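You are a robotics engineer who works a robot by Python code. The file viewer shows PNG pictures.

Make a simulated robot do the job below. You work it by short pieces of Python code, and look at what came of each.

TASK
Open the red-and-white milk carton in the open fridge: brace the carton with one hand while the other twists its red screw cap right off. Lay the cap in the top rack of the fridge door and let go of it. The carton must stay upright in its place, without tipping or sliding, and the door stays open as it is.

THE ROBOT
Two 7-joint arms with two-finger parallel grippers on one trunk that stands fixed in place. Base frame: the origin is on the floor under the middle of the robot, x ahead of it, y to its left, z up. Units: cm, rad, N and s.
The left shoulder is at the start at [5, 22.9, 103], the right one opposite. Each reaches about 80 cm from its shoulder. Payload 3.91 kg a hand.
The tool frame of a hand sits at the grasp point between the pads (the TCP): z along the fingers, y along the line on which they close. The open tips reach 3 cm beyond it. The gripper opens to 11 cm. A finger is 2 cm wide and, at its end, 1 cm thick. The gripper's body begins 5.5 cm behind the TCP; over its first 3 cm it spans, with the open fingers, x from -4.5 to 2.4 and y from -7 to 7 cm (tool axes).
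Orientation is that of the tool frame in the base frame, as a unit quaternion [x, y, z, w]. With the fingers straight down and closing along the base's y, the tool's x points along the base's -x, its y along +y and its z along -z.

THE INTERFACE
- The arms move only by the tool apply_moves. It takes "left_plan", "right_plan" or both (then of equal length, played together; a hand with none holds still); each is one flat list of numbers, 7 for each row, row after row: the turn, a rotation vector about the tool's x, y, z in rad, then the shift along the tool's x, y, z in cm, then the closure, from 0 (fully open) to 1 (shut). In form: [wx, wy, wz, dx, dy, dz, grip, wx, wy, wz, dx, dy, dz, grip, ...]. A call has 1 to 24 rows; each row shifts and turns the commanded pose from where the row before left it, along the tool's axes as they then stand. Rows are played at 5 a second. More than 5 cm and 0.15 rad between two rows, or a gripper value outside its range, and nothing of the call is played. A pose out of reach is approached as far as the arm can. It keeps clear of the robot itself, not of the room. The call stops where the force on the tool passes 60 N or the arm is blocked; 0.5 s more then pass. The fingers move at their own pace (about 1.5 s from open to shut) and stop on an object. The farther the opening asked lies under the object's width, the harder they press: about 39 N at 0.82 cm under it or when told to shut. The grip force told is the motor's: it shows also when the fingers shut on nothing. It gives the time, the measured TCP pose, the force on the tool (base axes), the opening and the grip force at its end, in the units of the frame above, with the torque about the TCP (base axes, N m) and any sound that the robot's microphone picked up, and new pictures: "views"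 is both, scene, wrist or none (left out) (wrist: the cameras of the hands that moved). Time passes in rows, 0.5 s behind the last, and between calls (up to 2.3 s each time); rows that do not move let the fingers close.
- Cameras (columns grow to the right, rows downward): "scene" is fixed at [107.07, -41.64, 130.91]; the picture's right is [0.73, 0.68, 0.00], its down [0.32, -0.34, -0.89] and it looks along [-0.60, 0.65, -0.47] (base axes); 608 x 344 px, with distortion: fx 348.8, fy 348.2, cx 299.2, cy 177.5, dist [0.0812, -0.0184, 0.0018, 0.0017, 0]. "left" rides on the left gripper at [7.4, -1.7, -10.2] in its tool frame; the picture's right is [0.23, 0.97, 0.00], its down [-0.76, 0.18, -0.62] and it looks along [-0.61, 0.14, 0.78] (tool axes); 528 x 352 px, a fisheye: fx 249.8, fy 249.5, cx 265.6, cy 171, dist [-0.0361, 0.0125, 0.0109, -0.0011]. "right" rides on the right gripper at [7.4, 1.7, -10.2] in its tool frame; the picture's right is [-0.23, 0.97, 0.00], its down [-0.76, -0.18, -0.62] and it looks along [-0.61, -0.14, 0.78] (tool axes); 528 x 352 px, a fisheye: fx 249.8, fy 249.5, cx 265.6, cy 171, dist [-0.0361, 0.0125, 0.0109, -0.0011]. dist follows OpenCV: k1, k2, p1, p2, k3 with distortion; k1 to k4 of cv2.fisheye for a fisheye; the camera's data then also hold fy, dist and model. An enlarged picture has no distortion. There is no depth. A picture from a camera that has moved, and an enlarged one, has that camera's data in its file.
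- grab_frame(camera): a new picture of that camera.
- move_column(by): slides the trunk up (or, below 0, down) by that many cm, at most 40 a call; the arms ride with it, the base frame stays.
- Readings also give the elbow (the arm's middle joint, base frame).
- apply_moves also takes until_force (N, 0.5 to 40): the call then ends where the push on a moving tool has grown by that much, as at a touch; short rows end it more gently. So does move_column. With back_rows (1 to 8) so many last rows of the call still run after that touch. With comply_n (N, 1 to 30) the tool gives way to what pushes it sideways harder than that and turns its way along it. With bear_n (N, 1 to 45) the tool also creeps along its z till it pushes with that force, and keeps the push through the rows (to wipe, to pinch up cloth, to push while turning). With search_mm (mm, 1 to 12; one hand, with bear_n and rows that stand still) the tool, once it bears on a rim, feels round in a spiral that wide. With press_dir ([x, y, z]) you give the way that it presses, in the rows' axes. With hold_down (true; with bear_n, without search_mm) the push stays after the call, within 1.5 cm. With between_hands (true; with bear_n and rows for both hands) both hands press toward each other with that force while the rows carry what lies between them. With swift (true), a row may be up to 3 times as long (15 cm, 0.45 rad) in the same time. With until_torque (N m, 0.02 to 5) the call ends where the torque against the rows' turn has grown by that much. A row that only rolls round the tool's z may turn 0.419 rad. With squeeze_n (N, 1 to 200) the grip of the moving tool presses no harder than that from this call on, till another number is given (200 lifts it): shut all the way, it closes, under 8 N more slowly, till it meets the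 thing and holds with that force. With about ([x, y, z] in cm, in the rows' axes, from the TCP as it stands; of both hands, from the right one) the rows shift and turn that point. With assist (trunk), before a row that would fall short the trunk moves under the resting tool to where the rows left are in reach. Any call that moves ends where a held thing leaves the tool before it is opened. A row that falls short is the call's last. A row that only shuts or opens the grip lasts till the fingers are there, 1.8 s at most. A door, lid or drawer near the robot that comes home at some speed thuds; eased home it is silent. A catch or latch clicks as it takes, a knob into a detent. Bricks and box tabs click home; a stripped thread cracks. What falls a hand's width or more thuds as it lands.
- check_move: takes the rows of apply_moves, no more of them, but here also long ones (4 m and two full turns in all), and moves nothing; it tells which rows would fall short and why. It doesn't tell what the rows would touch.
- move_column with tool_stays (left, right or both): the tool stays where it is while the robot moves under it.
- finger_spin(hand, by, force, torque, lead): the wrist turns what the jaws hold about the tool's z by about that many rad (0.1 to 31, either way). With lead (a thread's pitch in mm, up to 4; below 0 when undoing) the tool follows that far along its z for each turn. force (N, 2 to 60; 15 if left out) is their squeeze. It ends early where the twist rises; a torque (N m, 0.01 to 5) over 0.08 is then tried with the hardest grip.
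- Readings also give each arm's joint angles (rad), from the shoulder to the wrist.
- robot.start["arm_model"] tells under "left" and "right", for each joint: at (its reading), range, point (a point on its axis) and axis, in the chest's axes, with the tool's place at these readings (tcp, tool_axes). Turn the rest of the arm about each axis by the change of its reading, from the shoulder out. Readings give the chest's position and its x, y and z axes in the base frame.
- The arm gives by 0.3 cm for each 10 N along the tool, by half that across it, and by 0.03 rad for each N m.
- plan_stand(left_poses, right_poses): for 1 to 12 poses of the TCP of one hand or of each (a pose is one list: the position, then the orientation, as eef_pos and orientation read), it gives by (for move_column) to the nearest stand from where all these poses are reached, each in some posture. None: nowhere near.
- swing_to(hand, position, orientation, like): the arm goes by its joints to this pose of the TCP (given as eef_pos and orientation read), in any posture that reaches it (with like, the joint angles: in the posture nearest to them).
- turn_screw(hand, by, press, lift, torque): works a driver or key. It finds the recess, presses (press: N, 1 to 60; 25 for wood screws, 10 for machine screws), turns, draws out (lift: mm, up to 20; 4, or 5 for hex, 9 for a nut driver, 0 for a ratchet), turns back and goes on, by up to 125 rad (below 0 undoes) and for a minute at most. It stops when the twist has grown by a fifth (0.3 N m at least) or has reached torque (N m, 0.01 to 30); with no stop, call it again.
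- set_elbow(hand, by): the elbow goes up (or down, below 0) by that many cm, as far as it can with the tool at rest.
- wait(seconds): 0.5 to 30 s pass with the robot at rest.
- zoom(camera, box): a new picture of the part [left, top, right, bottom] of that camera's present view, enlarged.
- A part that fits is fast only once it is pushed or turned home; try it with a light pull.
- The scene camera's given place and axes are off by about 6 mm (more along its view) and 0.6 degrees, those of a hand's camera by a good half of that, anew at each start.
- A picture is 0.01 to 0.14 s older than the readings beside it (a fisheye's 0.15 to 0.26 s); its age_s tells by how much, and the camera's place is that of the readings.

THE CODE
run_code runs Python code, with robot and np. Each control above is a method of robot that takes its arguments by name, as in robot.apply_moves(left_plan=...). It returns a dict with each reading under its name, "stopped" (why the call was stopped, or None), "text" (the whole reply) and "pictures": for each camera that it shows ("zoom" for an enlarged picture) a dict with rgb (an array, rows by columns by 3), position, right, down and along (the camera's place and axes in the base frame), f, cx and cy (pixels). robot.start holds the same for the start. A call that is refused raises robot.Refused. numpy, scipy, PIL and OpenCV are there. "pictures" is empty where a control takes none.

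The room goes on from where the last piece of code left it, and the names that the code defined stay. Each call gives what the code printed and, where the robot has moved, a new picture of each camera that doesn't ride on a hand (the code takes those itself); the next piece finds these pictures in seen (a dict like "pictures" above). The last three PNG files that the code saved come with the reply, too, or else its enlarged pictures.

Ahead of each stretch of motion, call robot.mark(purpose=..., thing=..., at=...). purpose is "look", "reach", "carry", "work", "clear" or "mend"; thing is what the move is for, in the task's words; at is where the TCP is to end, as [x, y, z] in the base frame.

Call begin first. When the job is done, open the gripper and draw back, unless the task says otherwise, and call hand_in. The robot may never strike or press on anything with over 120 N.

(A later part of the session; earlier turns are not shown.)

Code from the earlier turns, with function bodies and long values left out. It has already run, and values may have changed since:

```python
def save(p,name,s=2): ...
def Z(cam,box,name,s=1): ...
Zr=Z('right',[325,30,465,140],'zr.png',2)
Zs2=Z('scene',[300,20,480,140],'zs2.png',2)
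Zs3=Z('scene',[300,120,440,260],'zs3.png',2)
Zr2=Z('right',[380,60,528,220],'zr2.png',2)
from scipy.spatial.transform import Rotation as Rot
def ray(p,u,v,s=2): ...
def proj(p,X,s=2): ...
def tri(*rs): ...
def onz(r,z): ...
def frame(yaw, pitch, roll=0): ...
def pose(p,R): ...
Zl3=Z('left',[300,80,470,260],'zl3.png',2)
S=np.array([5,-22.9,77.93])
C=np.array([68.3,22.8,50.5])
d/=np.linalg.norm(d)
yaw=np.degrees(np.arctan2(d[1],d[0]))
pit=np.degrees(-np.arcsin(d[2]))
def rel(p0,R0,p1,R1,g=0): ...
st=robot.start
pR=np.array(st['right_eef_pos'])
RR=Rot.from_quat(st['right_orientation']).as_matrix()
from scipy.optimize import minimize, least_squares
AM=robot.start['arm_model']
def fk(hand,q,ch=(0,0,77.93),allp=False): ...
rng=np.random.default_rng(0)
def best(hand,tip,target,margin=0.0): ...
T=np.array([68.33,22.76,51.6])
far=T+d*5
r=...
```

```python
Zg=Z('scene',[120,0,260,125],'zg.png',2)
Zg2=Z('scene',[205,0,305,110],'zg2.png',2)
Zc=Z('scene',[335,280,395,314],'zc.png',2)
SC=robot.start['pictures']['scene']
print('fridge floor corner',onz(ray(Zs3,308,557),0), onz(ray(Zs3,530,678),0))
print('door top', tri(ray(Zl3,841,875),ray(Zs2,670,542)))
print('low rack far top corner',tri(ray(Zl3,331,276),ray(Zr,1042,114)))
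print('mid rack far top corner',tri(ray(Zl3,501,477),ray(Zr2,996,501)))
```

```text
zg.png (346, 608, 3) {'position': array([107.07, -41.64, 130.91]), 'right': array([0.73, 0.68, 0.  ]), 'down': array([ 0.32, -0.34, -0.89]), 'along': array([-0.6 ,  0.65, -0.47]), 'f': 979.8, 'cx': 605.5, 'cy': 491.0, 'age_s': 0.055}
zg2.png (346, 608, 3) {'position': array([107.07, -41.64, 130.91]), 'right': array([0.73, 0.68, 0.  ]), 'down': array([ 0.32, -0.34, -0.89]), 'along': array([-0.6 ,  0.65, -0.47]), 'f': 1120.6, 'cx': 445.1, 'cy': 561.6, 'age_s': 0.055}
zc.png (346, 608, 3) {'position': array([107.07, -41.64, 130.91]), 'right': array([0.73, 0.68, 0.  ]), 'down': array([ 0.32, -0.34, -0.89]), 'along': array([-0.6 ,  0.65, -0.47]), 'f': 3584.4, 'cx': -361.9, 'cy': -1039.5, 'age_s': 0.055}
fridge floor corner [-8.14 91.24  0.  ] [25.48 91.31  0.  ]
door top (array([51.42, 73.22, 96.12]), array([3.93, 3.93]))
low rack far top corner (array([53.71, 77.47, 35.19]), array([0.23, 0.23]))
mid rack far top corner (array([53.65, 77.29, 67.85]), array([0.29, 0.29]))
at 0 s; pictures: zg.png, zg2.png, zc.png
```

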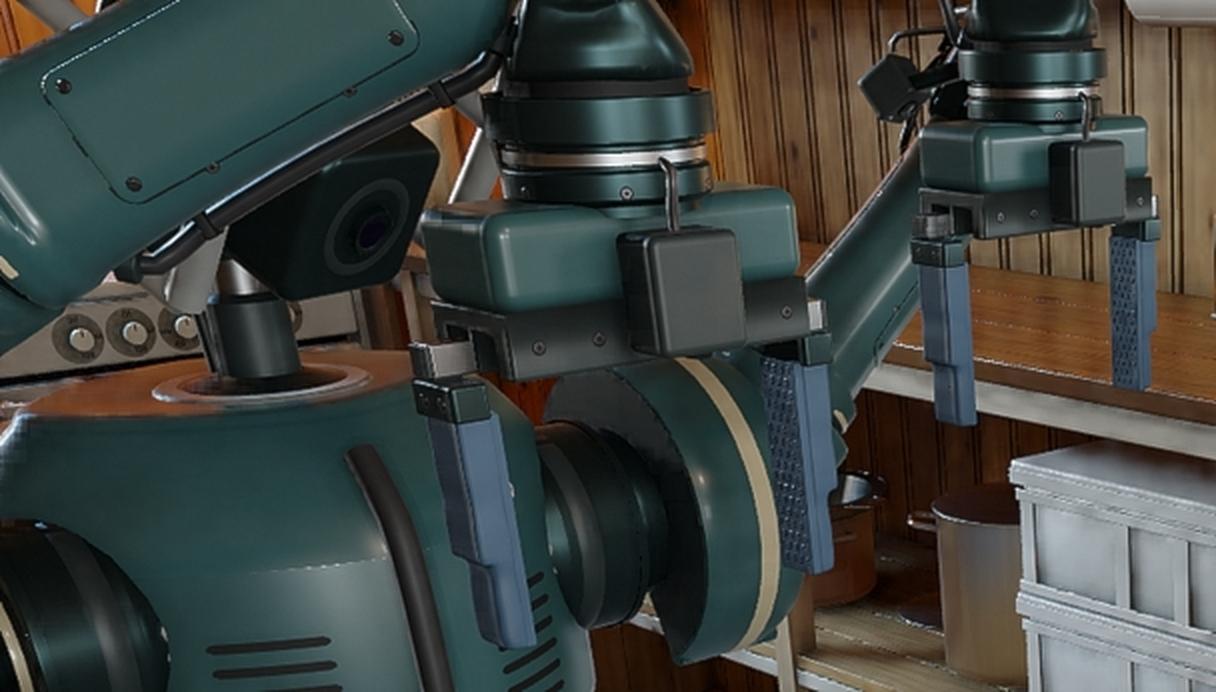

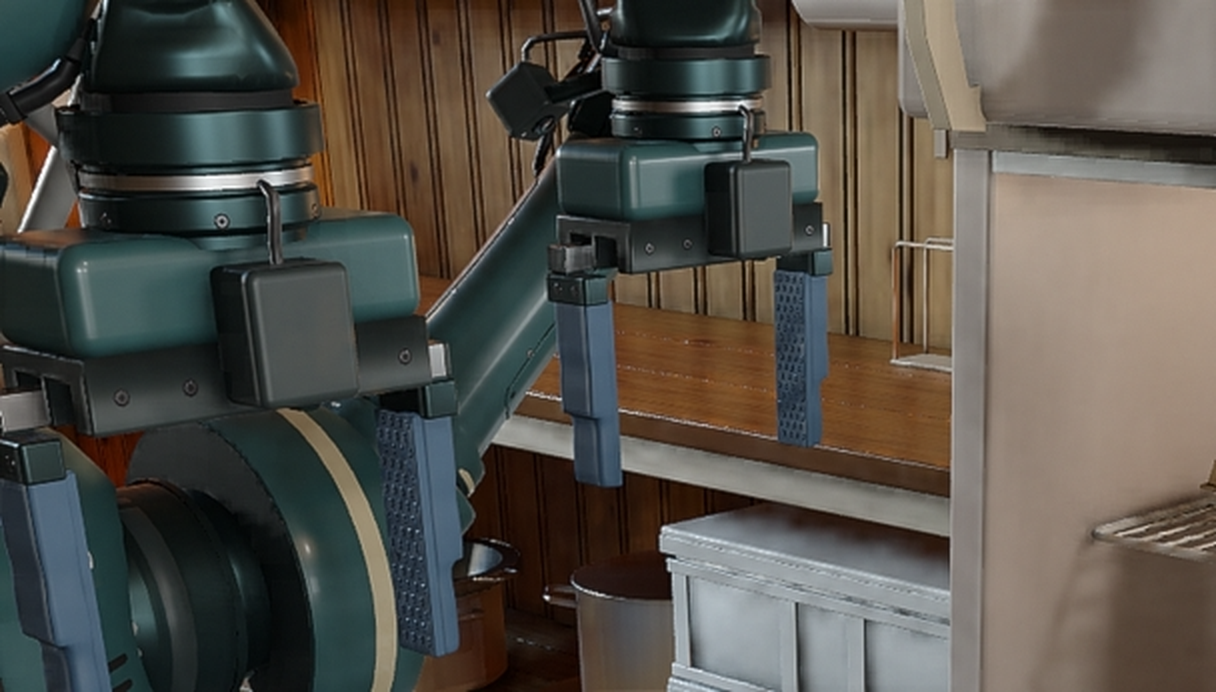

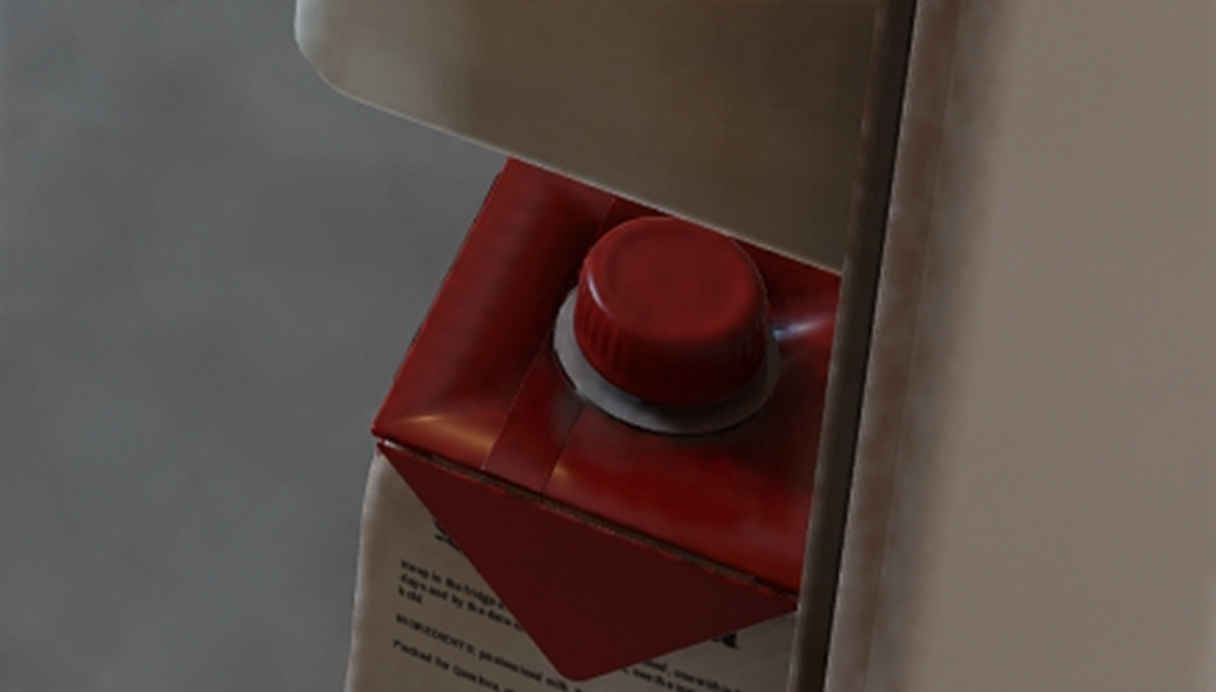

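```python
robot.mark(purpose='reach',thing='milk carton',at=[47.75,-5.94,89.6])
r=robot.move_column(by=-25.0); print(r['text']); last=r
```

```text
time: 3.6
left_eef_pos: [31.83, 26.99, 89.55]
left_orientation: [-0.002, 1.0, 0.0, 0.0]
left_wrist_force: [-0.1, 0.2, 0.0]
left_torque: [0.02, -0.01, -0.01]
left_opening: 10.99
left_grip_force: 0.1
left_joint angles: [-0.164, 2.29, 0.824, 1.817, -0.703, 1.836, -2.398]
left_elbow: [9.73, 45.32, 99.15]
right_eef_pos: [47.71, -5.77, 89.68]
right_orientation: [0.0, 1.0, 0.001, 0.001]
right_wrist_force: [0.2, -0.5, -0.1]
right_torque: [0.02, 0.0, -0.02]
right_opening: 11.02
right_grip_force: 0.1
right_joint angles: [2.149, 0.188, -1.487, 1.026, -1.15, 2.007, -2.185]
right_elbow: [30.67, -26.74, 95.11]
trunk travel left (down, up): [0.0, 50.3]
chest position: [0.05, 0.05, 78.2]
chest axes: [[1.0, 0.0, -0.0001], [0.0, 1.0, 0.0], [0.0001, 0.0, 1.0]]
at 4 s; pictures: scene
```

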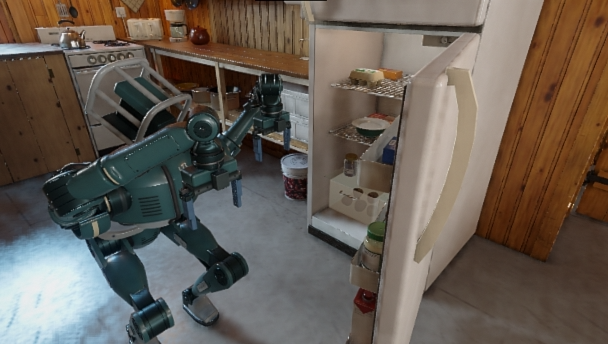

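```python
L1=robot.grab_frame(camera='left')['pictures']['left']; R1=robot.grab_frame(camera='right')['pictures']['right']
cap=np.array([70.3,26.85,52.5])
def Zat(cam,P,X,half,name,s=2):
    u,v=proj(P,X,1)[0]; W,H=P['rgb'].shape[1],P['rgb'].shape[0]
    hy=half if cam!='scene' else half*344/608
    box=[int(max(0,u-half)),int(max(0,v-hy)),int(min(W,u+half)),int(min(H,v+hy))]
    r=robot.zoom(camera=cam,box=box); p=r['pictures']['zoom']; save(p,name,s); return p
print(proj(L1,cap,1),proj(R1,cap,1))
save(L1,'l.png')
Zl4=Zat('left',L1,cap,40,'zl.png'); Zr4=Zat('right',R1,cap,45,'zr.png')
```

```text
[[231.69 192.83]] [[418.98 119.6 ]]
at 4 s; pictures: l.png, zl.png, zr.png
```

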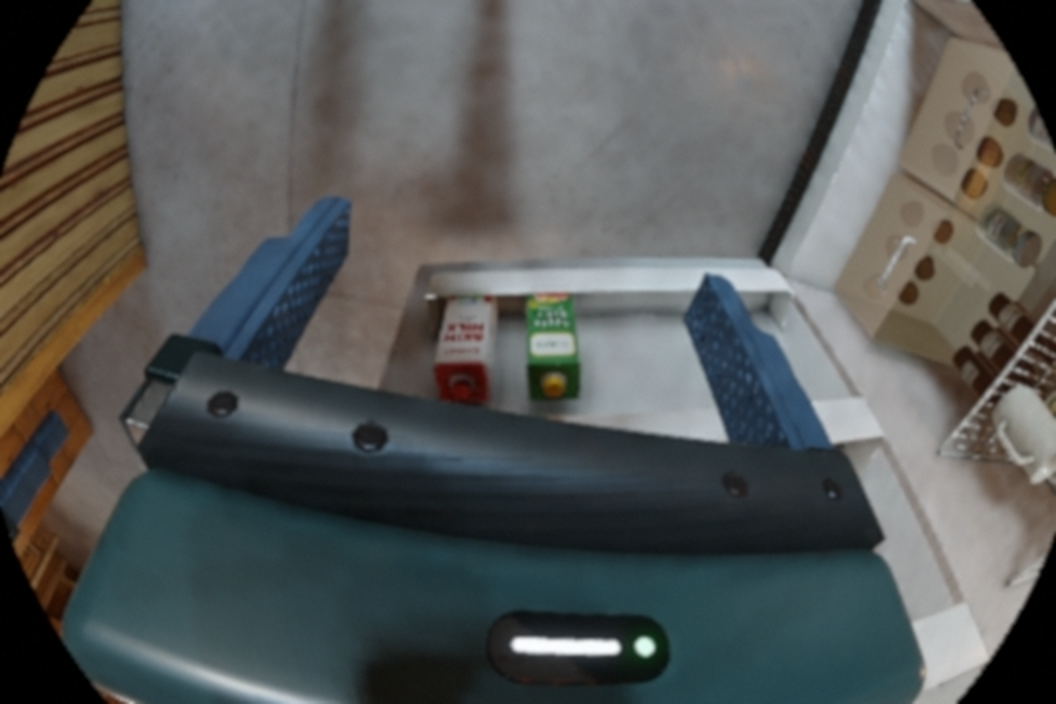

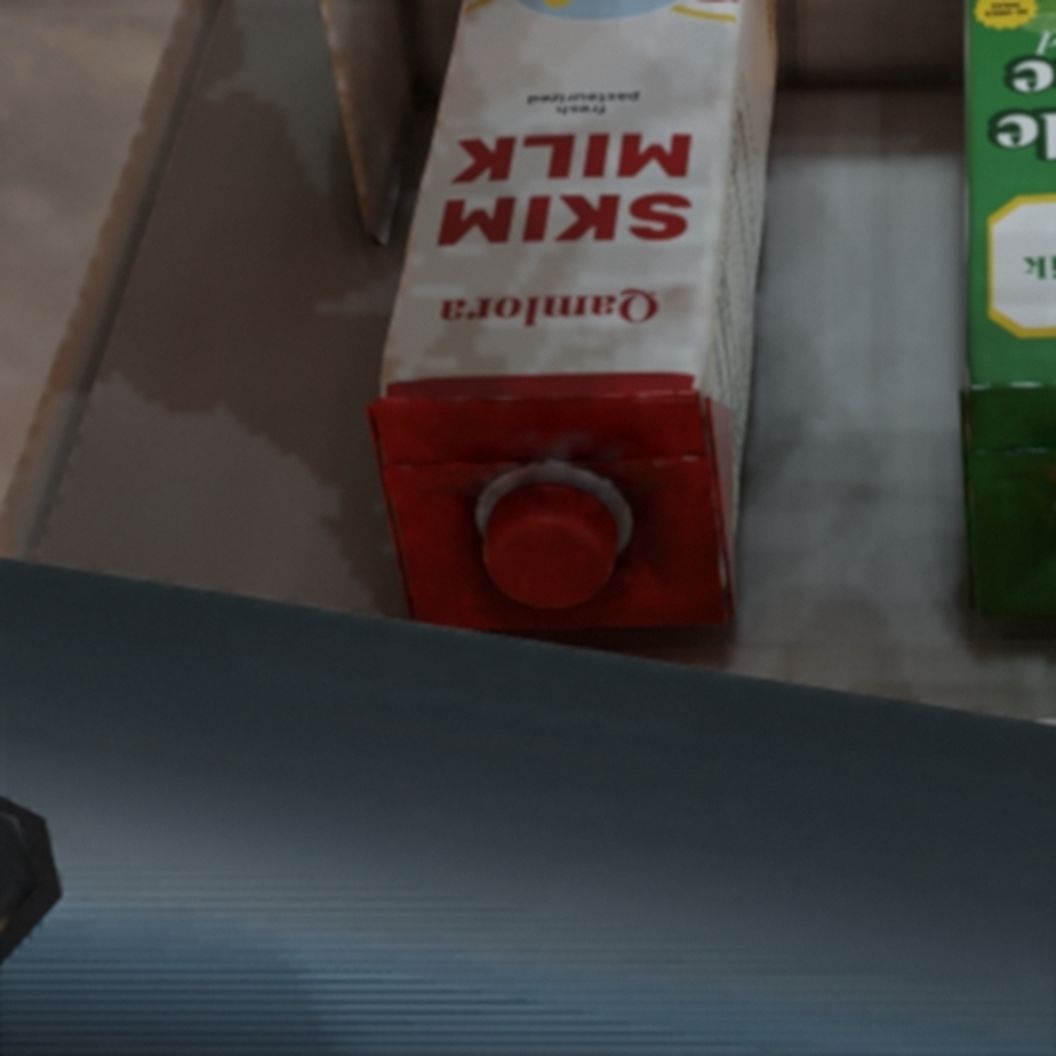

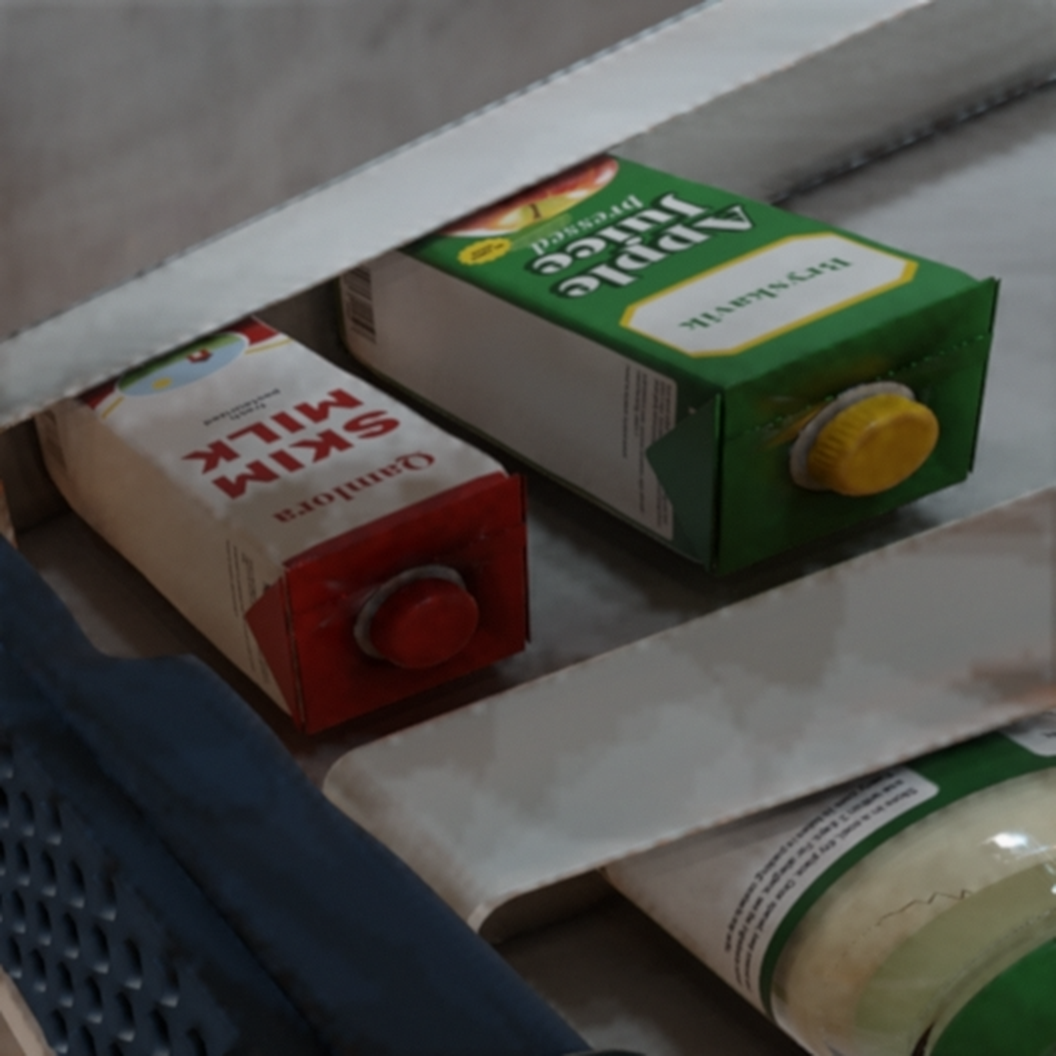

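```python
print('front -y',tri(ray(Zl4,373,401),ray(Zr4,287,566),ray(Zc,375,432)))
print('front +y',tri(ray(Zl4,702,393),ray(Zr4,516,476)))
print('back +y',tri(ray(Zl4,728,622),ray(Zr4,526,648)))
print('back -y',tri(ray(Zl4,411,628),ray(Zr4,307,733)))
print('cap top',tri(ray(Zl4,550,559),ray(Zr4,430,627),ray(Zc,676,279)))
print('collar',tri(ray(Zl4,554,519),ray(Zr4,413,614),ray(Zc,666,352)))
print('mid rack bottom',tri(ray(Zr4,326,775),ray(Zc,303,55)))
```

```text
front -y (array([68.49, 22.76, 51.85]), array([0.12, 0.13, 0.25]))
front +y (array([67.11, 29.23, 51.39]), array([0.05, 0.05]))
back +y (array([73.4 , 30.92, 51.53]), array([0.02, 0.02]))
back -y (array([74.84, 24.2 , 51.89]), array([0.05, 0.05]))
cap top (array([70.79, 26.81, 53.25]), array([0.1 , 0.22, 0.27]))
collar (array([70.86, 26.78, 52.04]), array([0.14, 0.1 , 0.13]))
mid rack bottom (array([69.15, 19.08, 62.11]), array([0.17, 0.17]))
at 4 s; pictures: none, as the robot has not moved
```

```python
from scipy.spatial.transform import Slerp
CH=np.array(last['chest position'])
cap=np.array([70.85,26.8,52.7]); corner=np.array([68.5,22.76,51.75])
nD=np.array([np.cos(np.radians(14.3)),np.sin(np.radians(14.3)),0]); tD=np.array([-nD[1],nD[0],0]); up=np.array([0,0,1.])
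def cur(h,r=None):
    r=r or last
    return np.array(r[h+'_eef_pos']),Rot.from_quat(r[h+'_orientation']).as_matrix()
print(frame(41,35,90))
tipR=np.array([0,-5.5,3.])
contact=corner+0.6*nD+0.45*tD
def ik(hand,P,R,q0):
    rg=np.array(AM[hand]['range'])
    def f(q):
        p,r=fk(hand,q,CH); return np.r_[p-P,20*Rot.from_matrix(R.T@r).as_rotvec(),0.02*(q-q0)]
    s=least_squares(f,np.clip(q0,rg[:,0]+1e-3,rg[:,1]-1e-3),bounds=(rg[:,0],rg[:,1])); return s.x,np.linalg.norm(s.fun[:6])
def bestR(target):
    rg=np.array(AM['right']['range'])
    def f(q):
        p,r=fk('right',q,CH); return np.r_[p+r@tipR-target,30*r[2,0]]
    out=[]
    for q5 in [-1.57,1.57]:
        for q7 in [-2,0,2]:
            s=least_squares(f,[1.18,-0.39,-1.57,0.32,q5,0.2*np.sign(q5),q7],bounds=(rg[:,0],rg[:,1]))
            p,r=fk('right',s.x,CH)
            if r[1,0]<0: out.append((s.cost,s.x,p,r))
    return out
for c,q,p,r in bestR(contact+d*3):
    z=r[:,2]; print(round(3-np.sqrt(2*c),2),q,p,np.degrees([np.arctan2(z[1],z[0]),-np.arcsin(z[2])]))
```

```text
[[ 0.66 -0.43  0.62]
 [-0.75 -0.38  0.54]
 [ 0.   -0.82 -0.57]]
0.26 [ 1.18 -0.4  -1.57  0.32 -2.06  0.27  1.82] [65.09 19.84 48.48] [39.88 31.64]
0.26 [ 1.18 -0.4  -1.57  0.32 -2.06  0.27  1.82] [65.09 19.84 48.48] [39.88 31.64]
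0.26 [ 1.18 -0.4  -1.57  0.32  1.09 -0.27 -1.33] [65.09 19.84 48.48] [39.89 31.68]
at 4 s; pictures: none, as the robot has not moved
```

```python
def rows_from(poses,p0,R0,grips):
    out=[]
    for (p,R),g in zip(poses,grips):
        out+=rel(p0,R0,p,R,g); p0,R0=np.array(p),R
    return [float(a) for a in out]
def ease(n):
    s=np.arange(1,n+1)/n
    return 0.5*s+0.5*(3*s**2-2*s**3)
def path(p0,R0,p1,R1,n,via=None,e=True):
    sl=Slerp([0,1],Rot.from_matrix([R0,R1])); ss=np.clip(ease(n) if e else np.arange(1,n+1)/n,0,1); out=[]
    for s in ss:
        p=p0+(np.array(p1)-p0)*s if via is None else (1-s)**2*p0+2*s*(1-s)*np.array(via)+s*s*np.array(p1)
        out.append((p,sl(s).as_matrix()))
    return out
def mx(rows):
    a=np.array(rows).reshape(-1,7); return np.linalg.norm(a[:,:3],axis=1).max().round(3),np.linalg.norm(a[:,3:6],axis=1).max().round(2)
RB=frame(40,31.7,90); PB=contact-RB@tipR
PITCH=20; GT=np.array([0.79,0,1.97])
def Lpose(psi,G=None):
    R=frame(psi,PITCH,180); G=cap if G is None else G
    return G-R@GT,R
pl,Rl=cur('left'); pr,Rr=cur('right')
print('angles',Rot.from_matrix(Rr.T@RB).magnitude(),Rot.from_matrix(Rl.T@Lpose(-40)[1]).magnitude())
PRpre=PB+1.5*up-4*d
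PL,RL=Lpose(-40); PLpre=PL-6*RL[:,2]
n=18
pathR=path(pr,Rr,PRpre,RB,n,via=[52,6,62]); pathL=path(pl,Rl,PLpre,RL,n,via=[48,40,66])
rR=rows_from(pathR,pr,Rr,[0]*n); rL=rows_from(pathL,pl,Rl,np.linspace(0.1,0.6,n))
print(mx(rR),mx(rL))
print(robot.check_move(left_plan=rL,right_plan=rR)['text'])
for psi in [-40,-45,-20,-10,-5,0,5,10,20]:
    a=rows_from([(PL,RL),Lpose(psi)],PLpre,RL,[0.7,0.7]); b=rows_from([(PB+up,RB),(PB,RB)],PRpre,RB,[0,0])
    print(psi,robot.check_move(left_plan=rL+a,right_plan=rR+b)['text'])
for ex in [0.2,0.4,0.6,0.8,1.0,1.4]:
    b=rows_from([(PB+up,RB),(PB+ex*d,RB)],PRpre,RB,[0,0])
    print(ex,robot.check_move(right_plan=rR+b)['text'])
```

```text
angles 2.3850214378342813 1.3864497354772427
(np.float64(0.165), np.float64(3.4)) (np.float64(0.096), np.float64(3.43))
left hand would fall short: row 11, 12, 13, 14, 15, 16, 17, 18 (row 11: joint 1, 7 at its end (1 is at the shoulder); short by 3.2 cm and 0.105 rad; another posture of the arm reaches the last pose; with assist the robot looks for a place from which the rows are in reach)
-40 left hand would fall short: row 11, 12, 13, 14, 15, 16, 17, 18, 19, 20 (row 11: joint 1, 7 at its end (1 is at the shoulder); short by 3.2 cm and 0.105 rad; another posture of the arm reaches the last pose; with assist the robot looks for a place from which the rows are in reach)
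right hand would fall short: row 19, 20 (row 19: joint 2, 3, 7 at its end (1 is at the shoulder); short by 1.1 cm and 0.017 rad; another posture of the arm reaches the last pose; with assist the robot looks for a place from which the rows are in reach)
-45 left hand would fall short: row 11, 12, 13, 14, 15, 16, 17, 18, 19, 20 (row 11: joint 1, 7 at its end (1 is at the shoulder); short by 3.2 cm and 0.105 rad; another posture of the arm reaches the last pose; with assist the robot looks for a place from which the rows are in reach)
right hand would fall short: row 19, 20 (row 19: joint 2, 3, 7 at its end (1 is at the shoulder); short by 1.1 cm and 0.017 rad; another posture of the arm reaches the last pose; with assist the robot looks for a place from which the rows are in reach)
-20 left hand would fall short: row 11, 12, 13, 14, 15, 16, 17, 18, 19, 20 (row 11: joint 1, 7 at its end (1 is at the shoulder); short by 3.2 cm and 0.105 rad; another posture of the arm reaches the last pose; with assist the robot looks for a place from which the rows are in reach)
right hand would fall short: row 19, 20 (row 19: joint 2, 3, 7 at its end (1 is at the shoulder); short by 1.1 cm and 0.017 rad; another posture of the arm reaches the last pose; with assist the robot looks for a place from which the rows are in reach)
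-10 left hand would fall short: row 11, 12, 13, 14, 15, 16, 17, 18, 19, 20 (row 11: joint 1, 7 at its end (1 is at the shoulder); short by 3.2 cm and 0.105 rad; another posture of the arm reaches the last pose; with assist the robot looks for a place from which the rows are in reach)
right hand would fall short: row 19, 20 (row 19: joint 2, 3, 7 at its end (1 is at the shoulder); short by 1.1 cm and 0.017 rad; another posture of the arm reaches the last pose; with assist the robot looks for a place from which the rows are in reach)
-5 left hand would fall short: row 11, 12, 13, 14, 15, 16, 17, 18, 19, 20 (row 11: joint 1, 7 at its end (1 is at the shoulder); short by 3.2 cm and 0.105 rad; another posture of the arm reaches the last pose; with assist the robot looks for a place from which the rows are in reach)
right hand would fall short: row 19, 20 (row 19: joint 2, 3, 7 at its end (1 is at the shoulder); short by 1.1 cm and 0.017 rad; another posture of the arm reaches the last pose; with assist the robot looks for a place from which the rows are in reach)
0 left hand would fall short: row 11, 12, 13, 14, 15, 16, 17, 18, 19, 20 (row 11: joint 1, 7 at its end (1 is at the shoulder); short by 3.2 cm and 0.105 rad; another posture of the arm reaches the last pose; with assist the robot looks for a place from which the rows are in reach)
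right hand would fall short: row 19, 20 (row 19: joint 2, 3, 7 at its end (1 is at the shoulder); short by 1.1 cm and 0.017 rad; another posture of the arm reaches the last pose; with assist the robot looks for a place from which the rows are in reach)
5 left hand would fall short: row 11, 12, 13, 14, 15, 16, 17, 18, 19, 20 (row 11: joint 1, 7 at its end (1 is at the shoulder); short by 3.2 cm and 0.105 rad; another posture of the arm reaches the last pose; with assist the robot looks for a place from which the rows are in reach)
right hand would fall short: row 19, 20 (row 19: joint 2, 3, 7 at its end (1 is at the shoulder); short by 1.1 cm and 0.017 rad; another posture of the arm reaches the last pose; with assist the robot looks for a place from which the rows are in reach)
10 left hand would fall short: row 11, 12, 13, 14, 15, 16, 17, 18, 19, 20 (row 11: joint 1, 7 at its end (1 is at the shoulder); short by 3.2 cm and 0.105 rad; another posture of the arm reaches the last pose; with assist the robot looks for a place from which the rows are in reach)
right hand would fall short: row 19, 20 (row 19: joint 2, 3, 7 at its end (1 is at the shoulder); short by 1.1 cm and 0.017 rad; another posture of the arm reaches the last pose; with assist the robot looks for a place from which the rows are in reach)
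20 left hand would fall short: row 11, 12, 13, 14, 15, 16, 17, 18, 19, 20 (row 11: joint 1, 7 at its end (1 is at the shoulder); short by 3.2 cm and 0.105 rad; another posture of the arm reaches the last pose; with assist the robot looks for a place from which the rows are in reach)
right hand would fall short: row 19, 20 (row 19: joint 2, 3, 7 at its end (1 is at the shoulder); short by 1.1 cm and 0.017 rad; another posture of the arm reaches the last pose; with assist the robot looks for a place from which the rows are in reach)
0.2 right hand would fall short: row 19, 20 (row 19: joint 2, 3, 7 at its end (1 is at the shoulder); short by 1.1 cm and 0.017 rad; another posture of the arm reaches the last pose; with assist the robot looks for a place from which the rows are in reach)
0.4 right hand would fall short: row 19, 20 (row 19: joint 2, 3, 7 at its end (1 is at the shoulder); short by 1.1 cm and 0.017 rad; another posture of the arm reaches the last pose; with assist the robot looks for a place from which the rows are in reach)
0.6 right hand would fall short: row 19, 20 (row 19: joint 2, 3, 7 at its end (1 is at the shoulder); short by 1.1 cm and 0.017 rad; no clear posture reaches the last pose from here; with assist the robot looks for a place from which the rows are in reach)
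0.8 right hand would fall short: row 19, 20 (row 19: joint 2, 3, 7 at its end (1 is at the shoulder); short by 1.1 cm and 0.017 rad; no clear posture reaches the last pose from here; with assist the robot looks for a place from which the rows are in reach)
1.0 right hand would fall short: row 19, 20 (row 19: joint 2, 3, 7 at its end (1 is at the shoulder); short by 1.1 cm and 0.017 rad; no clear posture reaches the last pose from here; with assist the robot looks for a place from which the rows are in reach)
1.4 right hand would fall short: row 19, 20 (row 19: joint 2, 3, 7 at its end (1 is at the shoulder); short by 1.1 cm and 0.017 rad; no clear posture reaches the last pose from here; with assist the robot looks for a place from which the rows are in reach)
at 4 s; pictures: scene
```

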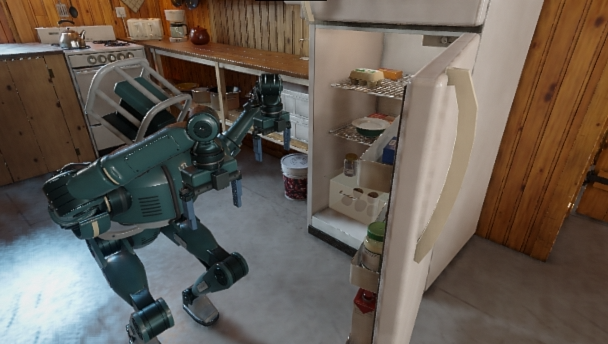

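```python
qL=np.array(last['left_joint angles']); qR=np.array(last['right_joint angles'])
def sols(hand,P,R,N=60):
    rg=np.array(AM[hand]['range']); out=[]
    for k in range(N):
        q,e=ik(hand,P,R,rng.uniform(rg[:,0],rg[:,1]))
        if e<0.1: out.append(q)
    return out
def sim(hand,q0,q1,n=11):
    p0=fk(hand,q0,CH)[0];p1=fk(hand,q1,CH)[0]
    for s in np.linspace(0,1,n):
        p,R,pts=fk(hand,q0+(q1-q0)*s,CH,True)
        print('  ',round(s,1),p,'n',round((p-cap)@nD,1),'z',R[:,2],'elbow',pts[3],'dev',round(np.linalg.norm(np.cross(p-p0,(p1-p0)/np.linalg.norm(p1-p0))),1))
SL=sols('left',PLpre,RL)
rg=np.array(AM['left']['range'])
for q in sorted(SL,key=lambda q:np.linalg.norm(q-qL))[:25]:
    print(q,round(np.linalg.norm(q-qL),2),'margin',np.minimum(q-rg[:,0],rg[:,1]-q).min().round(2),fk('left',q,CH,True)[2][3])
for q0 in [[1.18,-0.35,-1.57,0.6,1.09,-0.27,-1.33],[1.18,-0.35,-1.57,0.6,-2.06,0.27,1.82]]:
    q,e=ik('right',PRpre,RB,np.array(q0)); print(q,e); sim('right',qR,q)
```

```text
[ 0.63  0.55 -0.14  1.17  1.49 -0.97 -1.01] 4.43 margin 0.95 [22.22 39.01 57.9 ]
[ 0.62  0.43  0.06  1.17  1.32 -1.09 -1.04] 4.43 margin 0.83 [23.06 35.96 56.49]
[ 0.63  0.57 -0.17  1.17  1.52 -0.95 -1.01] 4.43 margin 0.97 [22.12 39.45 58.17]
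[ 0.63  0.36  0.16  1.17  1.22 -1.16 -1.06] 4.44 margin 0.76 [23.68 34.14 56.  ]
[ 0.7   0.74 -0.48  1.17  1.8  -0.77 -1.03] 4.49 margin 1.06 [21.61 43.07 61.29]
[ 0.73  0.11  0.56  1.17  0.85 -1.4  -1.21] 4.51 margin 0.51 [26.72 27.34 56.38]
[ 0.72  0.76 -0.54  1.17  1.85 -0.74 -1.04] 4.51 margin 1.01 [21.6  43.58 61.91]
[ 0.92 -0.09  1.    1.17  0.43 -1.58 -1.44] 4.6 margin 0.31 [30.47 21.7  60.39]
[ 0.99 -0.13  1.13  1.17  0.31 -1.61 -1.52] 4.62 margin 0.27 [31.47 20.64 62.03]
[ 0.85  0.87 -0.85  1.17  2.14 -0.61 -1.14] 4.68 margin 0.72 [21.82 45.68 65.27]
[ 0.87  0.88 -0.9   1.17  2.19 -0.59 -1.16] 4.71 margin 0.67 [21.89 45.89 65.75]
[ 1.48  0.93 -1.97  1.17 -2.86 -0.46 -1.9 ] 4.79 margin 0.0 [24.8  46.79 75.64]
[ 1.48  0.93 -1.97  1.17 -2.86 -0.46 -1.9 ] 4.79 margin 0.0 [24.8  46.79 75.64]
[ 1.48  0.93 -1.97  1.17 -2.86 -0.46 -1.9 ] 4.79 margin 0.0 [24.8  46.79 75.64]
[ 1.48  0.93 -1.97  1.17 -2.86 -0.46 -1.9 ] 4.79 margin 0.0 [24.8  46.79 75.64]
[ 1.48  0.93 -1.97  1.17 -2.86 -0.46 -1.9 ] 4.79 margin 0.0 [24.8  46.79 75.64]
[ 1.48  0.93 -1.97  1.17 -2.86 -0.46 -1.9 ] 4.79 margin 0.0 [24.8  46.79 75.64]
[ 1.48  0.93 -1.97  1.17 -2.86 -0.46 -1.9 ] 4.79 margin 0.0 [24.8  46.79 75.64]
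[ 0.93  0.91 -1.01  1.17  2.3  -0.56 -1.21] 4.8 margin 0.57 [22.07 46.32 66.84]
[ 1.51  0.93 -2.02  1.17 -2.8  -0.46 -1.94] 4.8 margin 0.06 [24.99 46.67 76.06]
[ 1.56  0.91 -2.13  1.17 -2.67 -0.48 -2.02] 4.83 margin 0.2 [25.45 46.34 77.02]
[ 1.62  0.88 -2.24  1.17 -2.53 -0.5  -2.11] 4.88 margin 0.32 [25.99 45.9  78.05]
[ 1.64  0.87 -2.27  1.17 -2.49 -0.51 -2.13] 4.9 margin 0.29 [26.14 45.75 78.33]
[ 1.01  0.93 -1.15  1.17  2.44 -0.52 -1.29] 4.92 margin 0.42 [22.35 46.75 68.26]
[ 1.66  0.86 -2.33  1.17 -2.42 -0.52 -2.16] 4.93 margin 0.24 [26.43 45.47 78.84]
[ 1.13 -0.11 -1.42  0.95  0.52 -0.56 -0.88] 6.614268765704642e-05
   0.0 [47.72 -5.76 89.68] n -30.5 z [ 0.  0. -1.] elbow [ 30.77 -26.69  95.19] dev 0.0
   0.1 [48.41  1.13 86.09] n -28.1 z [-0.09  0.29 -0.95] elbow [ 32.45 -25.78  92.53] dev 4.2
   0.2 [48.57  7.58 84.15] n -26.3 z [-0.19  0.56 -0.81] elbow [ 33.83 -24.86  89.7 ] dev 8.9
   0.3 [49.14 13.04 83.55] n -24.4 z [-0.24  0.78 -0.58] elbow [ 34.9  -23.95  86.73] dev 13.2
   0.4 [50.77 17.14 83.49] n -21.8 z [-0.2   0.93 -0.32] elbow [ 35.63 -23.03  83.66] dev 16.4
   0.5 [53.68 19.75 82.9 ] n -18.4 z [-0.07  0.99 -0.09] elbow [ 36.02 -22.12  80.53] dev 18.2
   0.6 [57.48 20.96 80.75] n -14.4 z [0.14 0.99 0.05] elbow [ 36.06 -21.21  77.37] dev 18.4
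   0.7 [61.3  21.02 76.34] n -10.7 z [0.38 0.92 0.08] elbow [ 35.75 -20.29  74.24] dev 16.8
   0.8 [63.98 20.26 69.54] n -8.3 z [ 0.58  0.82 -0.03] elbow [ 35.1  -19.38  71.16] dev 13.3
   0.9 [64.38 19.04 60.88] n -8.2 z [ 0.68  0.69 -0.25] elbow [ 34.13 -18.48  68.18] dev 7.7
   1.0 [61.74 17.64 51.47] n -11.1 z [ 0.65  0.55 -0.53] elbow [ 32.83 -17.57  65.34] dev 0.0
[ 1.13 -0.11 -1.42  0.95 -2.62  0.56  2.26] 6.542816339767035e-05
   0.0 [47.72 -5.76 89.68] n -30.5 z [ 0.  0. -1.] elbow [ 30.77 -26.69  95.19] dev 0.0
   0.1 [52.01 -3.79 85.27] n -25.8 z [ 0.1   0.03 -0.99] elbow [ 32.45 -25.78  92.54] dev 2.7
   0.2 [55.85 -1.92 80.85] n -21.6 z [ 0.19  0.06 -0.98] elbow [ 33.83 -24.86  89.71] dev 5.1
   0.3 [59.17 -0.05 76.5 ] n -17.9 z [ 0.29  0.09 -0.95] elbow [ 34.89 -23.95  86.75] dev 7.0
   0.4 [61.88  1.9  72.26] n -14.8 z [ 0.39  0.12 -0.91] elbow [ 35.62 -23.03  83.68] dev 8.3
   0.5 [63.91  4.   68.2 ] n -12.4 z [ 0.47  0.16 -0.87] elbow [ 36.01 -22.12  80.55] dev 8.9
   0.6 [65.17  6.31 64.34] n -10.6 z [ 0.54  0.22 -0.81] elbow [ 36.06 -21.2   77.4 ] dev 8.8
   0.7 [65.63  8.85 60.71] n -9.5 z [ 0.6   0.28 -0.75] elbow [ 35.75 -20.29  74.26] dev 7.9
   0.8 [65.23 11.61 57.34] n -9.2 z [ 0.64  0.36 -0.68] elbow [ 35.11 -19.38  71.19] dev 6.1
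   0.9 [63.94 14.56 54.25] n -9.7 z [ 0.66  0.45 -0.6 ] elbow [ 34.14 -18.47  68.21] dev 3.5
   1.0 [61.74 17.64 51.47] n -11.1 z [ 0.65  0.55 -0.53] elbow [ 32.84 -17.57  65.38] dev 0.0
at 4 s; pictures: none, as the robot has not moved
```

```python
qLt,e=ik('left',PLpre,RL,np.array([0.7,0.74,-0.48,1.17,1.8,-0.77,-1.03])); print(qLt,e)
sim('left',qL,qLt)
q=qLt
for psi in [-45,-35,-25,-15,-5]:
    q,e=ik('left',*Lpose(psi),q); print(psi,q,round(e,3),fk('left',q,CH,True)[2][3])
# try Cartesian routes for the right arm that follow a joint path
for name,qt in [('A',[1.13,-0.11,-1.42,0.95,0.52,-0.56,-0.88]),('B',[1.13,-0.11,-1.42,0.95,-2.62,0.56,2.26])]:
    qt,e=ik('right',PRpre,RB,np.array(qt))
    ps=[fk('right',qR+(qt-qR)*s,CH) for s in np.arange(1,21)/20]
    rr=rows_from(ps+[(PB+up,RB),(PB,RB)],pr,Rr,[0]*22); print(name,mx(rr),robot.check_move(right_plan=rr)['text'])
```

```text
[ 0.7   0.74 -0.48  1.17  1.8  -0.77 -1.03] 9.683060257706796e-08
   0.0 [31.82 26.96 89.55] n -37.8 z [-0. -0. -1.] elbow [ 9.9  45.3  99.21] dev 0.0
   0.1 [33.57 25.66 91.88] n -36.4 z [ 0.08 -0.51 -0.86] elbow [ 7.95 48.47 95.67] dev 3.1
   0.2 [36.18 26.96 96.98] n -33.6 z [ 0.23 -0.86 -0.47] elbow [ 6.62 50.97 91.5 ] dev 8.3
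   0.3 [ 39.38  32.48 102.35] n -29.1 z [ 0.39 -0.92  0.03] elbow [ 6.04 52.75 86.9 ] dev 15.5
   0.4 [ 43.06  41.7  104.76] n -23.3 z [ 0.54 -0.71  0.45] elbow [ 6.27 53.74 82.1 ] dev 23.9
   0.5 [ 47.39  51.95 101.92] n -16.5 z [ 0.69 -0.34  0.64] elbow [ 7.33 53.92 77.33] dev 31.6
   0.6 [52.49 59.53 93.61] n -9.7 z [ 0.83 -0.    0.56] elbow [ 9.17 53.26 72.82] dev 35.9
   0.7 [57.98 61.36 81.83] n -3.9 z [0.94 0.16 0.29] elbow [11.69 51.8  68.8 ] dev 34.5
   0.8 [62.81 56.25 69.83] n -0.5 z [ 1.    0.06 -0.04] elbow [14.73 49.57 65.46] dev 27.0
   0.9 [65.6  45.33 60.7 ] n -0.5 z [ 0.93 -0.23 -0.27] elbow [18.11 46.64 62.93] dev 14.5
   1.0 [65.32 31.44 56.17] n -4.2 z [ 0.72 -0.6  -0.34] elbow [21.61 43.08 61.31] dev 0.0
-45 [ 0.88  0.53 -0.5   0.8   1.83 -0.89 -1.27] 0.0 [27.22 37.73 62.23]
-35 [ 0.79  0.59 -0.55  1.04  1.67 -0.64 -0.97] 0.0 [24.9  39.28 60.76]
-25 [ 0.71  0.59 -0.54  1.19  1.27 -0.5  -0.53] 0.0 [23.52 39.39 59.4 ]
-15 [ 0.61  0.46 -0.35  1.3   0.72 -0.56 -0.15] 0.0 [22.64 36.06 56.21]
-5 [ 0.55  0.29 -0.2   1.36  0.3  -0.64  0.07] 0.0 [22.36 31.53 53.88]
A (np.float64(0.235), np.float64(5.06)) every row is in reach
B (np.float64(0.244), np.float64(4.19)) every row is in reach
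at 4 s; pictures: scene
```

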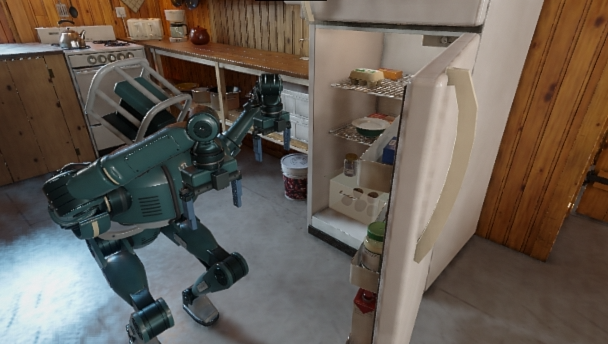

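```python
res=[]
for P in [(36,30,72),(42,30,68),(42,34,66),(48,30,62),(38,30,62),(40,26,70),(50,32,60)]:
  for psi,pt in [(-20,30),(-20,50),(-40,40),(0,60),(-40,65),(-40,20)]:
    R=frame(psi,pt,180)
    for q0 in [[0.2,1.0,-0.3,1.9,1.5,-0.8,-1.0],[0.2,1.0,-0.3,1.9,-1.0,0.8,1.0],[0.3,0.9,-0.3,1.9,-1.0,0.8,-2.0],[0.0,0.5,0.0,1.9,0.0,-0.5,0.0],[1.5,1.0,-1.8,1.9,-1.0,0.8,-2.0]]:
        q,e=ik('left',np.array(P,float),R,np.array(q0))
        if e>0.1 or q[1]>1.4: continue
        ps=np.array([fk('left',qL+(q-qL)*s,CH)[0] for s in np.linspace(0,1,13)])
        ln=np.linalg.norm(np.diff(ps,axis=0),axis=1).sum()+np.linalg.norm(np.array(P)-PLpre)
        res.append((round(ln,1),P,psi,pt,q,round(((ps-cap)@nD).max(),1),round(ps[:,1].max(),1),round(ps[:,2].max(),1),round(np.abs(q-qL).max(),2)))
res.sort(key=lambda a:a[0])
for a in res[:25]: print(*a)
```

```text
53.2 (36, 30, 72) -40 20 [-0.3   0.82  0.79  2.42 -1.47  1.16  2.84] -32.6 31.9 89.6 5.23
53.8 (50, 32, 60) -40 20 [ 0.28  1.39 -0.54  1.88 -0.81  0.33  2.06] -18.9 35.6 89.6 4.46
58.5 (48, 30, 62) -40 40 [ 0.32  1.25 -0.27  2.01 -1.64  0.91  2.91] -21.4 39.1 89.6 5.31
59.3 (50, 32, 60) -40 40 [ 0.37  1.22 -0.34  1.89 -1.6   0.89  2.79] -18.9 40.8 89.6 5.18
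61.0 (48, 30, 62) -20 30 [ 0.09  1.29 -0.2   2.21 -2.3   0.68 -2.62] -20.3 40.6 89.6 1.6
61.4 (50, 32, 60) -20 30 [ 0.15  1.28 -0.29  2.09 -2.24  0.6  -2.73] -18.2 42.3 89.6 1.54
61.5 (36, 30, 72) -40 65 [ 0.65  1.24 -0.07  2.26 -1.46  1.77 -3.  ] -33.0 37.6 89.6 1.05
61.5 (36, 30, 72) -40 65 [ 0.65  1.24 -0.07  2.26 -1.46  1.77 -3.  ] -33.0 37.6 89.6 1.05
61.9 (42, 34, 66) 0 60 [ 0.64  1.35 -0.4   2.25 -1.92  1.51 -2.39] -26.2 41.7 89.6 1.22
63.4 (48, 30, 62) -20 50 [ 0.6   1.21 -0.51  2.11 -2.01  1.17 -2.76] -21.4 42.3 89.6 1.33
63.4 (50, 32, 60) -20 50 [ 0.58  1.2  -0.53  2.01 -2.01  1.1  -2.86] -18.9 43.7 89.6 1.35
63.7 (40, 26, 70) -20 50 [ 0.72  1.29 -0.36  2.42 -1.84  1.41 -2.52] -29.8 38.1 89.6 1.18
63.9 (36, 30, 72) 0 60 [ 0.89  1.31 -0.36  2.44 -1.72  1.77 -2.2 ] -33.0 38.9 89.6 1.18
65.5 (42, 30, 68) 0 60 [ 0.87  1.19 -0.53  2.28 -1.94  1.69 -2.29] -27.2 41.7 89.6 1.35
66.3 (40, 26, 70) -40 65 [ 0.94  1.14 -0.49  2.2  -1.59  1.69 -2.93] -30.1 39.3 89.6 1.31
67.0 (38, 30, 62) 0 60 [ 0.49  1.35 -0.41  2.45 -2.05  1.47 -2.2 ] -30.6 40.2 89.6 1.35
67.7 (50, 32, 60) 0 60 [ 0.8   1.07 -0.68  1.99 -2.16  1.46 -2.45] -18.9 45.8 89.6 1.51
68.0 (48, 30, 62) 0 60 [ 0.83  1.07 -0.67  2.09 -2.14  1.55 -2.38] -21.4 44.6 89.6 1.5
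68.5 (50, 32, 60) -20 50 [ 1.66  1.35 -1.79  2.01 -1.89  0.79 -2.7 ] -18.9 46.7 89.6 2.61
68.7 (40, 26, 70) -40 65 [ 1.88  1.34 -1.58  2.2  -1.42  1.34 -2.95] -30.1 40.7 89.6 2.4
69.0 (42, 30, 68) 0 60 [ 1.87  1.36 -1.65  2.28 -1.81  1.38 -2.19] -27.2 43.3 89.6 2.47
69.0 (48, 30, 62) -20 50 [ 1.68  1.37 -1.75  2.11 -1.92  0.87 -2.62] -21.4 45.6 89.6 2.58
69.1 (50, 32, 60) 0 60 [ 1.76  1.21 -1.85  1.99 -1.95  1.09 -2.25] -18.9 46.4 89.6 2.67
69.4 (48, 30, 62) 0 60 [ 1.79  1.22 -1.82  2.09 -1.95  1.17 -2.18] -21.4 45.3 89.6 2.64
69.8 (40, 26, 70) 0 60 [ 1.03  1.07 -0.61  2.36 -1.91  1.84 -2.13] -30.1 40.8 89.6 1.43
at 4 s; pictures: none, as the robot has not moved
```

```python
res=[]
for P in [(38,30,70),(42,30,66),(46,28,64),(48,30,62),(42,30,60),(46,24,66),(52,30,58),(50,24,60)]:
  for psi,pt in [(-20,30),(-20,15),(-40,30),(-55,20),(-40,15),(-60,40),(0,20)]:
    R=frame(psi,pt,180)
    for q0 in [[0.2,1.3,-0.3,1.9,1.0,-0.6,0.0],[0.2,0.9,-0.3,1.9,1.0,-0.8,-0.5],[0.0,0.5,0.0,1.9,0.5,-0.5,0.0],[-0.2,1.0,0.5,2.2,0.8,-0.8,-0.5]]:
        q,e=ik('left',np.array(P,float),R,np.array(q0))
        if e>0.1 or q[1]>1.35 or q[5]>0: continue
        ps=np.array([fk('left',qL+(q-qL)*s,CH)[0] for s in np.linspace(0,1,13)])
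        ln=np.linalg.norm(np.diff(ps,axis=0),axis=1).sum()+np.linalg.norm(np.array(P)-PLpre)
        u=(ps[-1]-ps[0]);u/=np.linalg.norm(u)
        res.append((round(ln,1),P,psi,pt,q,'n',round(((ps-cap)@nD).max(),1),'y',round(ps[:,1].min(),1),round(ps[:,1].max(),1),'z',round(ps[:,2].max(),1),'dev',np.linalg.norm(np.cross(ps-ps[0],u),axis=1).max().round(1)))
res.sort(key=lambda a:a[0])
for a in res[:25]: print(*a)
```

```text
66.3 (46, 24, 66) -20 15 [-0.    0.85 -0.02  2.4   0.56 -0.82  0.42] n -21.4 y 21.5 29.3 z 89.6 dev 10.5
66.6 (50, 24, 60) -20 15 [ 0.03  0.74 -0.14  2.19  0.51 -0.67  0.28] n -17.4 y 24.0 32.8 z 89.6 dev 12.4
66.8 (46, 28, 64) 0 20 [ 0.02  0.73 -0.07  2.44  0.19 -1.15  0.64] n -19.8 y 22.8 32.6 z 89.6 dev 12.0
66.8 (50, 24, 60) 0 20 [ 0.12  0.54 -0.26  2.26 -0.   -1.1   0.6 ] n -16.6 y 24.0 33.8 z 89.6 dev 13.7
66.9 (48, 30, 62) 0 20 [-0.01  0.71 -0.04  2.33  0.22 -1.03  0.58] n -17.9 y 23.5 35.0 z 89.6 dev 12.7
67.3 (52, 30, 58) 0 20 [ 0.06  0.61 -0.11  2.14  0.16 -0.9   0.51] n -14.4 y 25.4 38.0 z 89.6 dev 14.6
67.4 (46, 24, 66) 0 20 [ 0.21  0.69 -0.27  2.47  0.11 -1.33  0.7 ] n -19.9 y 23.2 31.0 z 89.6 dev 12.5
67.5 (52, 30, 58) -20 15 [-0.    0.89 -0.11  2.02  0.75 -0.46  0.15] n -14.9 y 24.1 36.6 z 89.9 dev 13.7
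67.7 (46, 28, 64) -20 15 [-0.18  0.88  0.13  2.33  0.71 -0.67  0.27] n -20.6 y 21.3 31.9 z 89.8 dev 10.8
67.7 (48, 30, 62) -20 15 [-0.16  0.92  0.09  2.21  0.77 -0.56  0.21] n -18.5 y 22.2 34.1 z 90.0 dev 11.7
69.2 (42, 30, 60) 0 20 [-0.3   0.56  0.14  2.49  0.2  -0.97  0.44] n -22.4 y 22.6 33.5 z 89.6 dev 10.6
71.0 (50, 24, 60) -20 15 [ 0.01  0.58 -0.04  2.19  0.59 -0.76  0.07] n -16.8 y 24.0 35.4 z 90.0 dev 14.4
71.1 (50, 24, 60) 0 20 [ 0.06  0.2  -0.06  2.26  0.02 -1.1   0.2 ] n -16.6 y 24.0 37.2 z 89.6 dev 15.6
71.4 (48, 30, 62) -20 30 [ 0.05  1.19 -0.1   2.21  0.87 -0.76  0.42] n -17.3 y 21.1 33.4 z 91.6 dev 13.7
71.4 (50, 24, 60) 0 20 [ 0.06  0.18 -0.05  2.26  0.03 -1.1   0.18] n -16.6 y 24.0 37.4 z 89.6 dev 15.8
71.5 (46, 24, 66) -20 15 [ 0.    0.64  0.06  2.4   0.63 -0.95  0.19] n -20.5 y 22.1 32.5 z 91.6 dev 12.4
71.6 (42, 30, 60) -20 15 [-0.48  0.8   0.3   2.35  0.83 -0.52  0.05] n -22.8 y 21.0 33.0 z 89.6 dev 10.0
71.7 (46, 24, 66) 0 20 [ 0.14  0.31 -0.07  2.47  0.08 -1.37  0.29] n -19.6 y 24.0 34.8 z 90.5 dev 14.1
71.8 (46, 28, 64) -20 30 [ 0.04  1.19 -0.05  2.32  0.84 -0.86  0.5 ] n -19.5 y 20.1 31.1 z 91.7 dev 12.9
71.8 (46, 28, 64) 0 20 [ 0.02  0.39  0.07  2.44  0.21 -1.22  0.27] n -19.5 y 23.5 36.6 z 90.9 dev 13.9
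71.9 (46, 28, 64) -20 15 [-0.14  0.73  0.18  2.33  0.78 -0.78  0.09] n -19.9 y 21.8 34.1 z 91.8 dev 12.4
71.9 (46, 24, 66) 0 20 [ 0.14  0.29 -0.07  2.47  0.07 -1.37  0.27] n -19.6 y 24.0 35.0 z 90.6 dev 14.2
72.0 (48, 30, 62) 0 20 [ 0.01  0.41  0.1   2.33  0.26 -1.1   0.24] n -17.7 y 24.0 38.7 z 91.3 dev 14.8
72.1 (52, 30, 58) -20 15 [-0.02  0.76 -0.02  2.02  0.84 -0.56 -0.04] n -14.3 y 24.0 39.1 z 91.8 dev 15.7
72.2 (48, 30, 62) -20 15 [-0.14  0.77  0.15  2.21  0.85 -0.67  0.02] n -17.8 y 22.3 36.3 z 92.0 dev 13.6
at 4 s; pictures: none, as the robot has not moved
```

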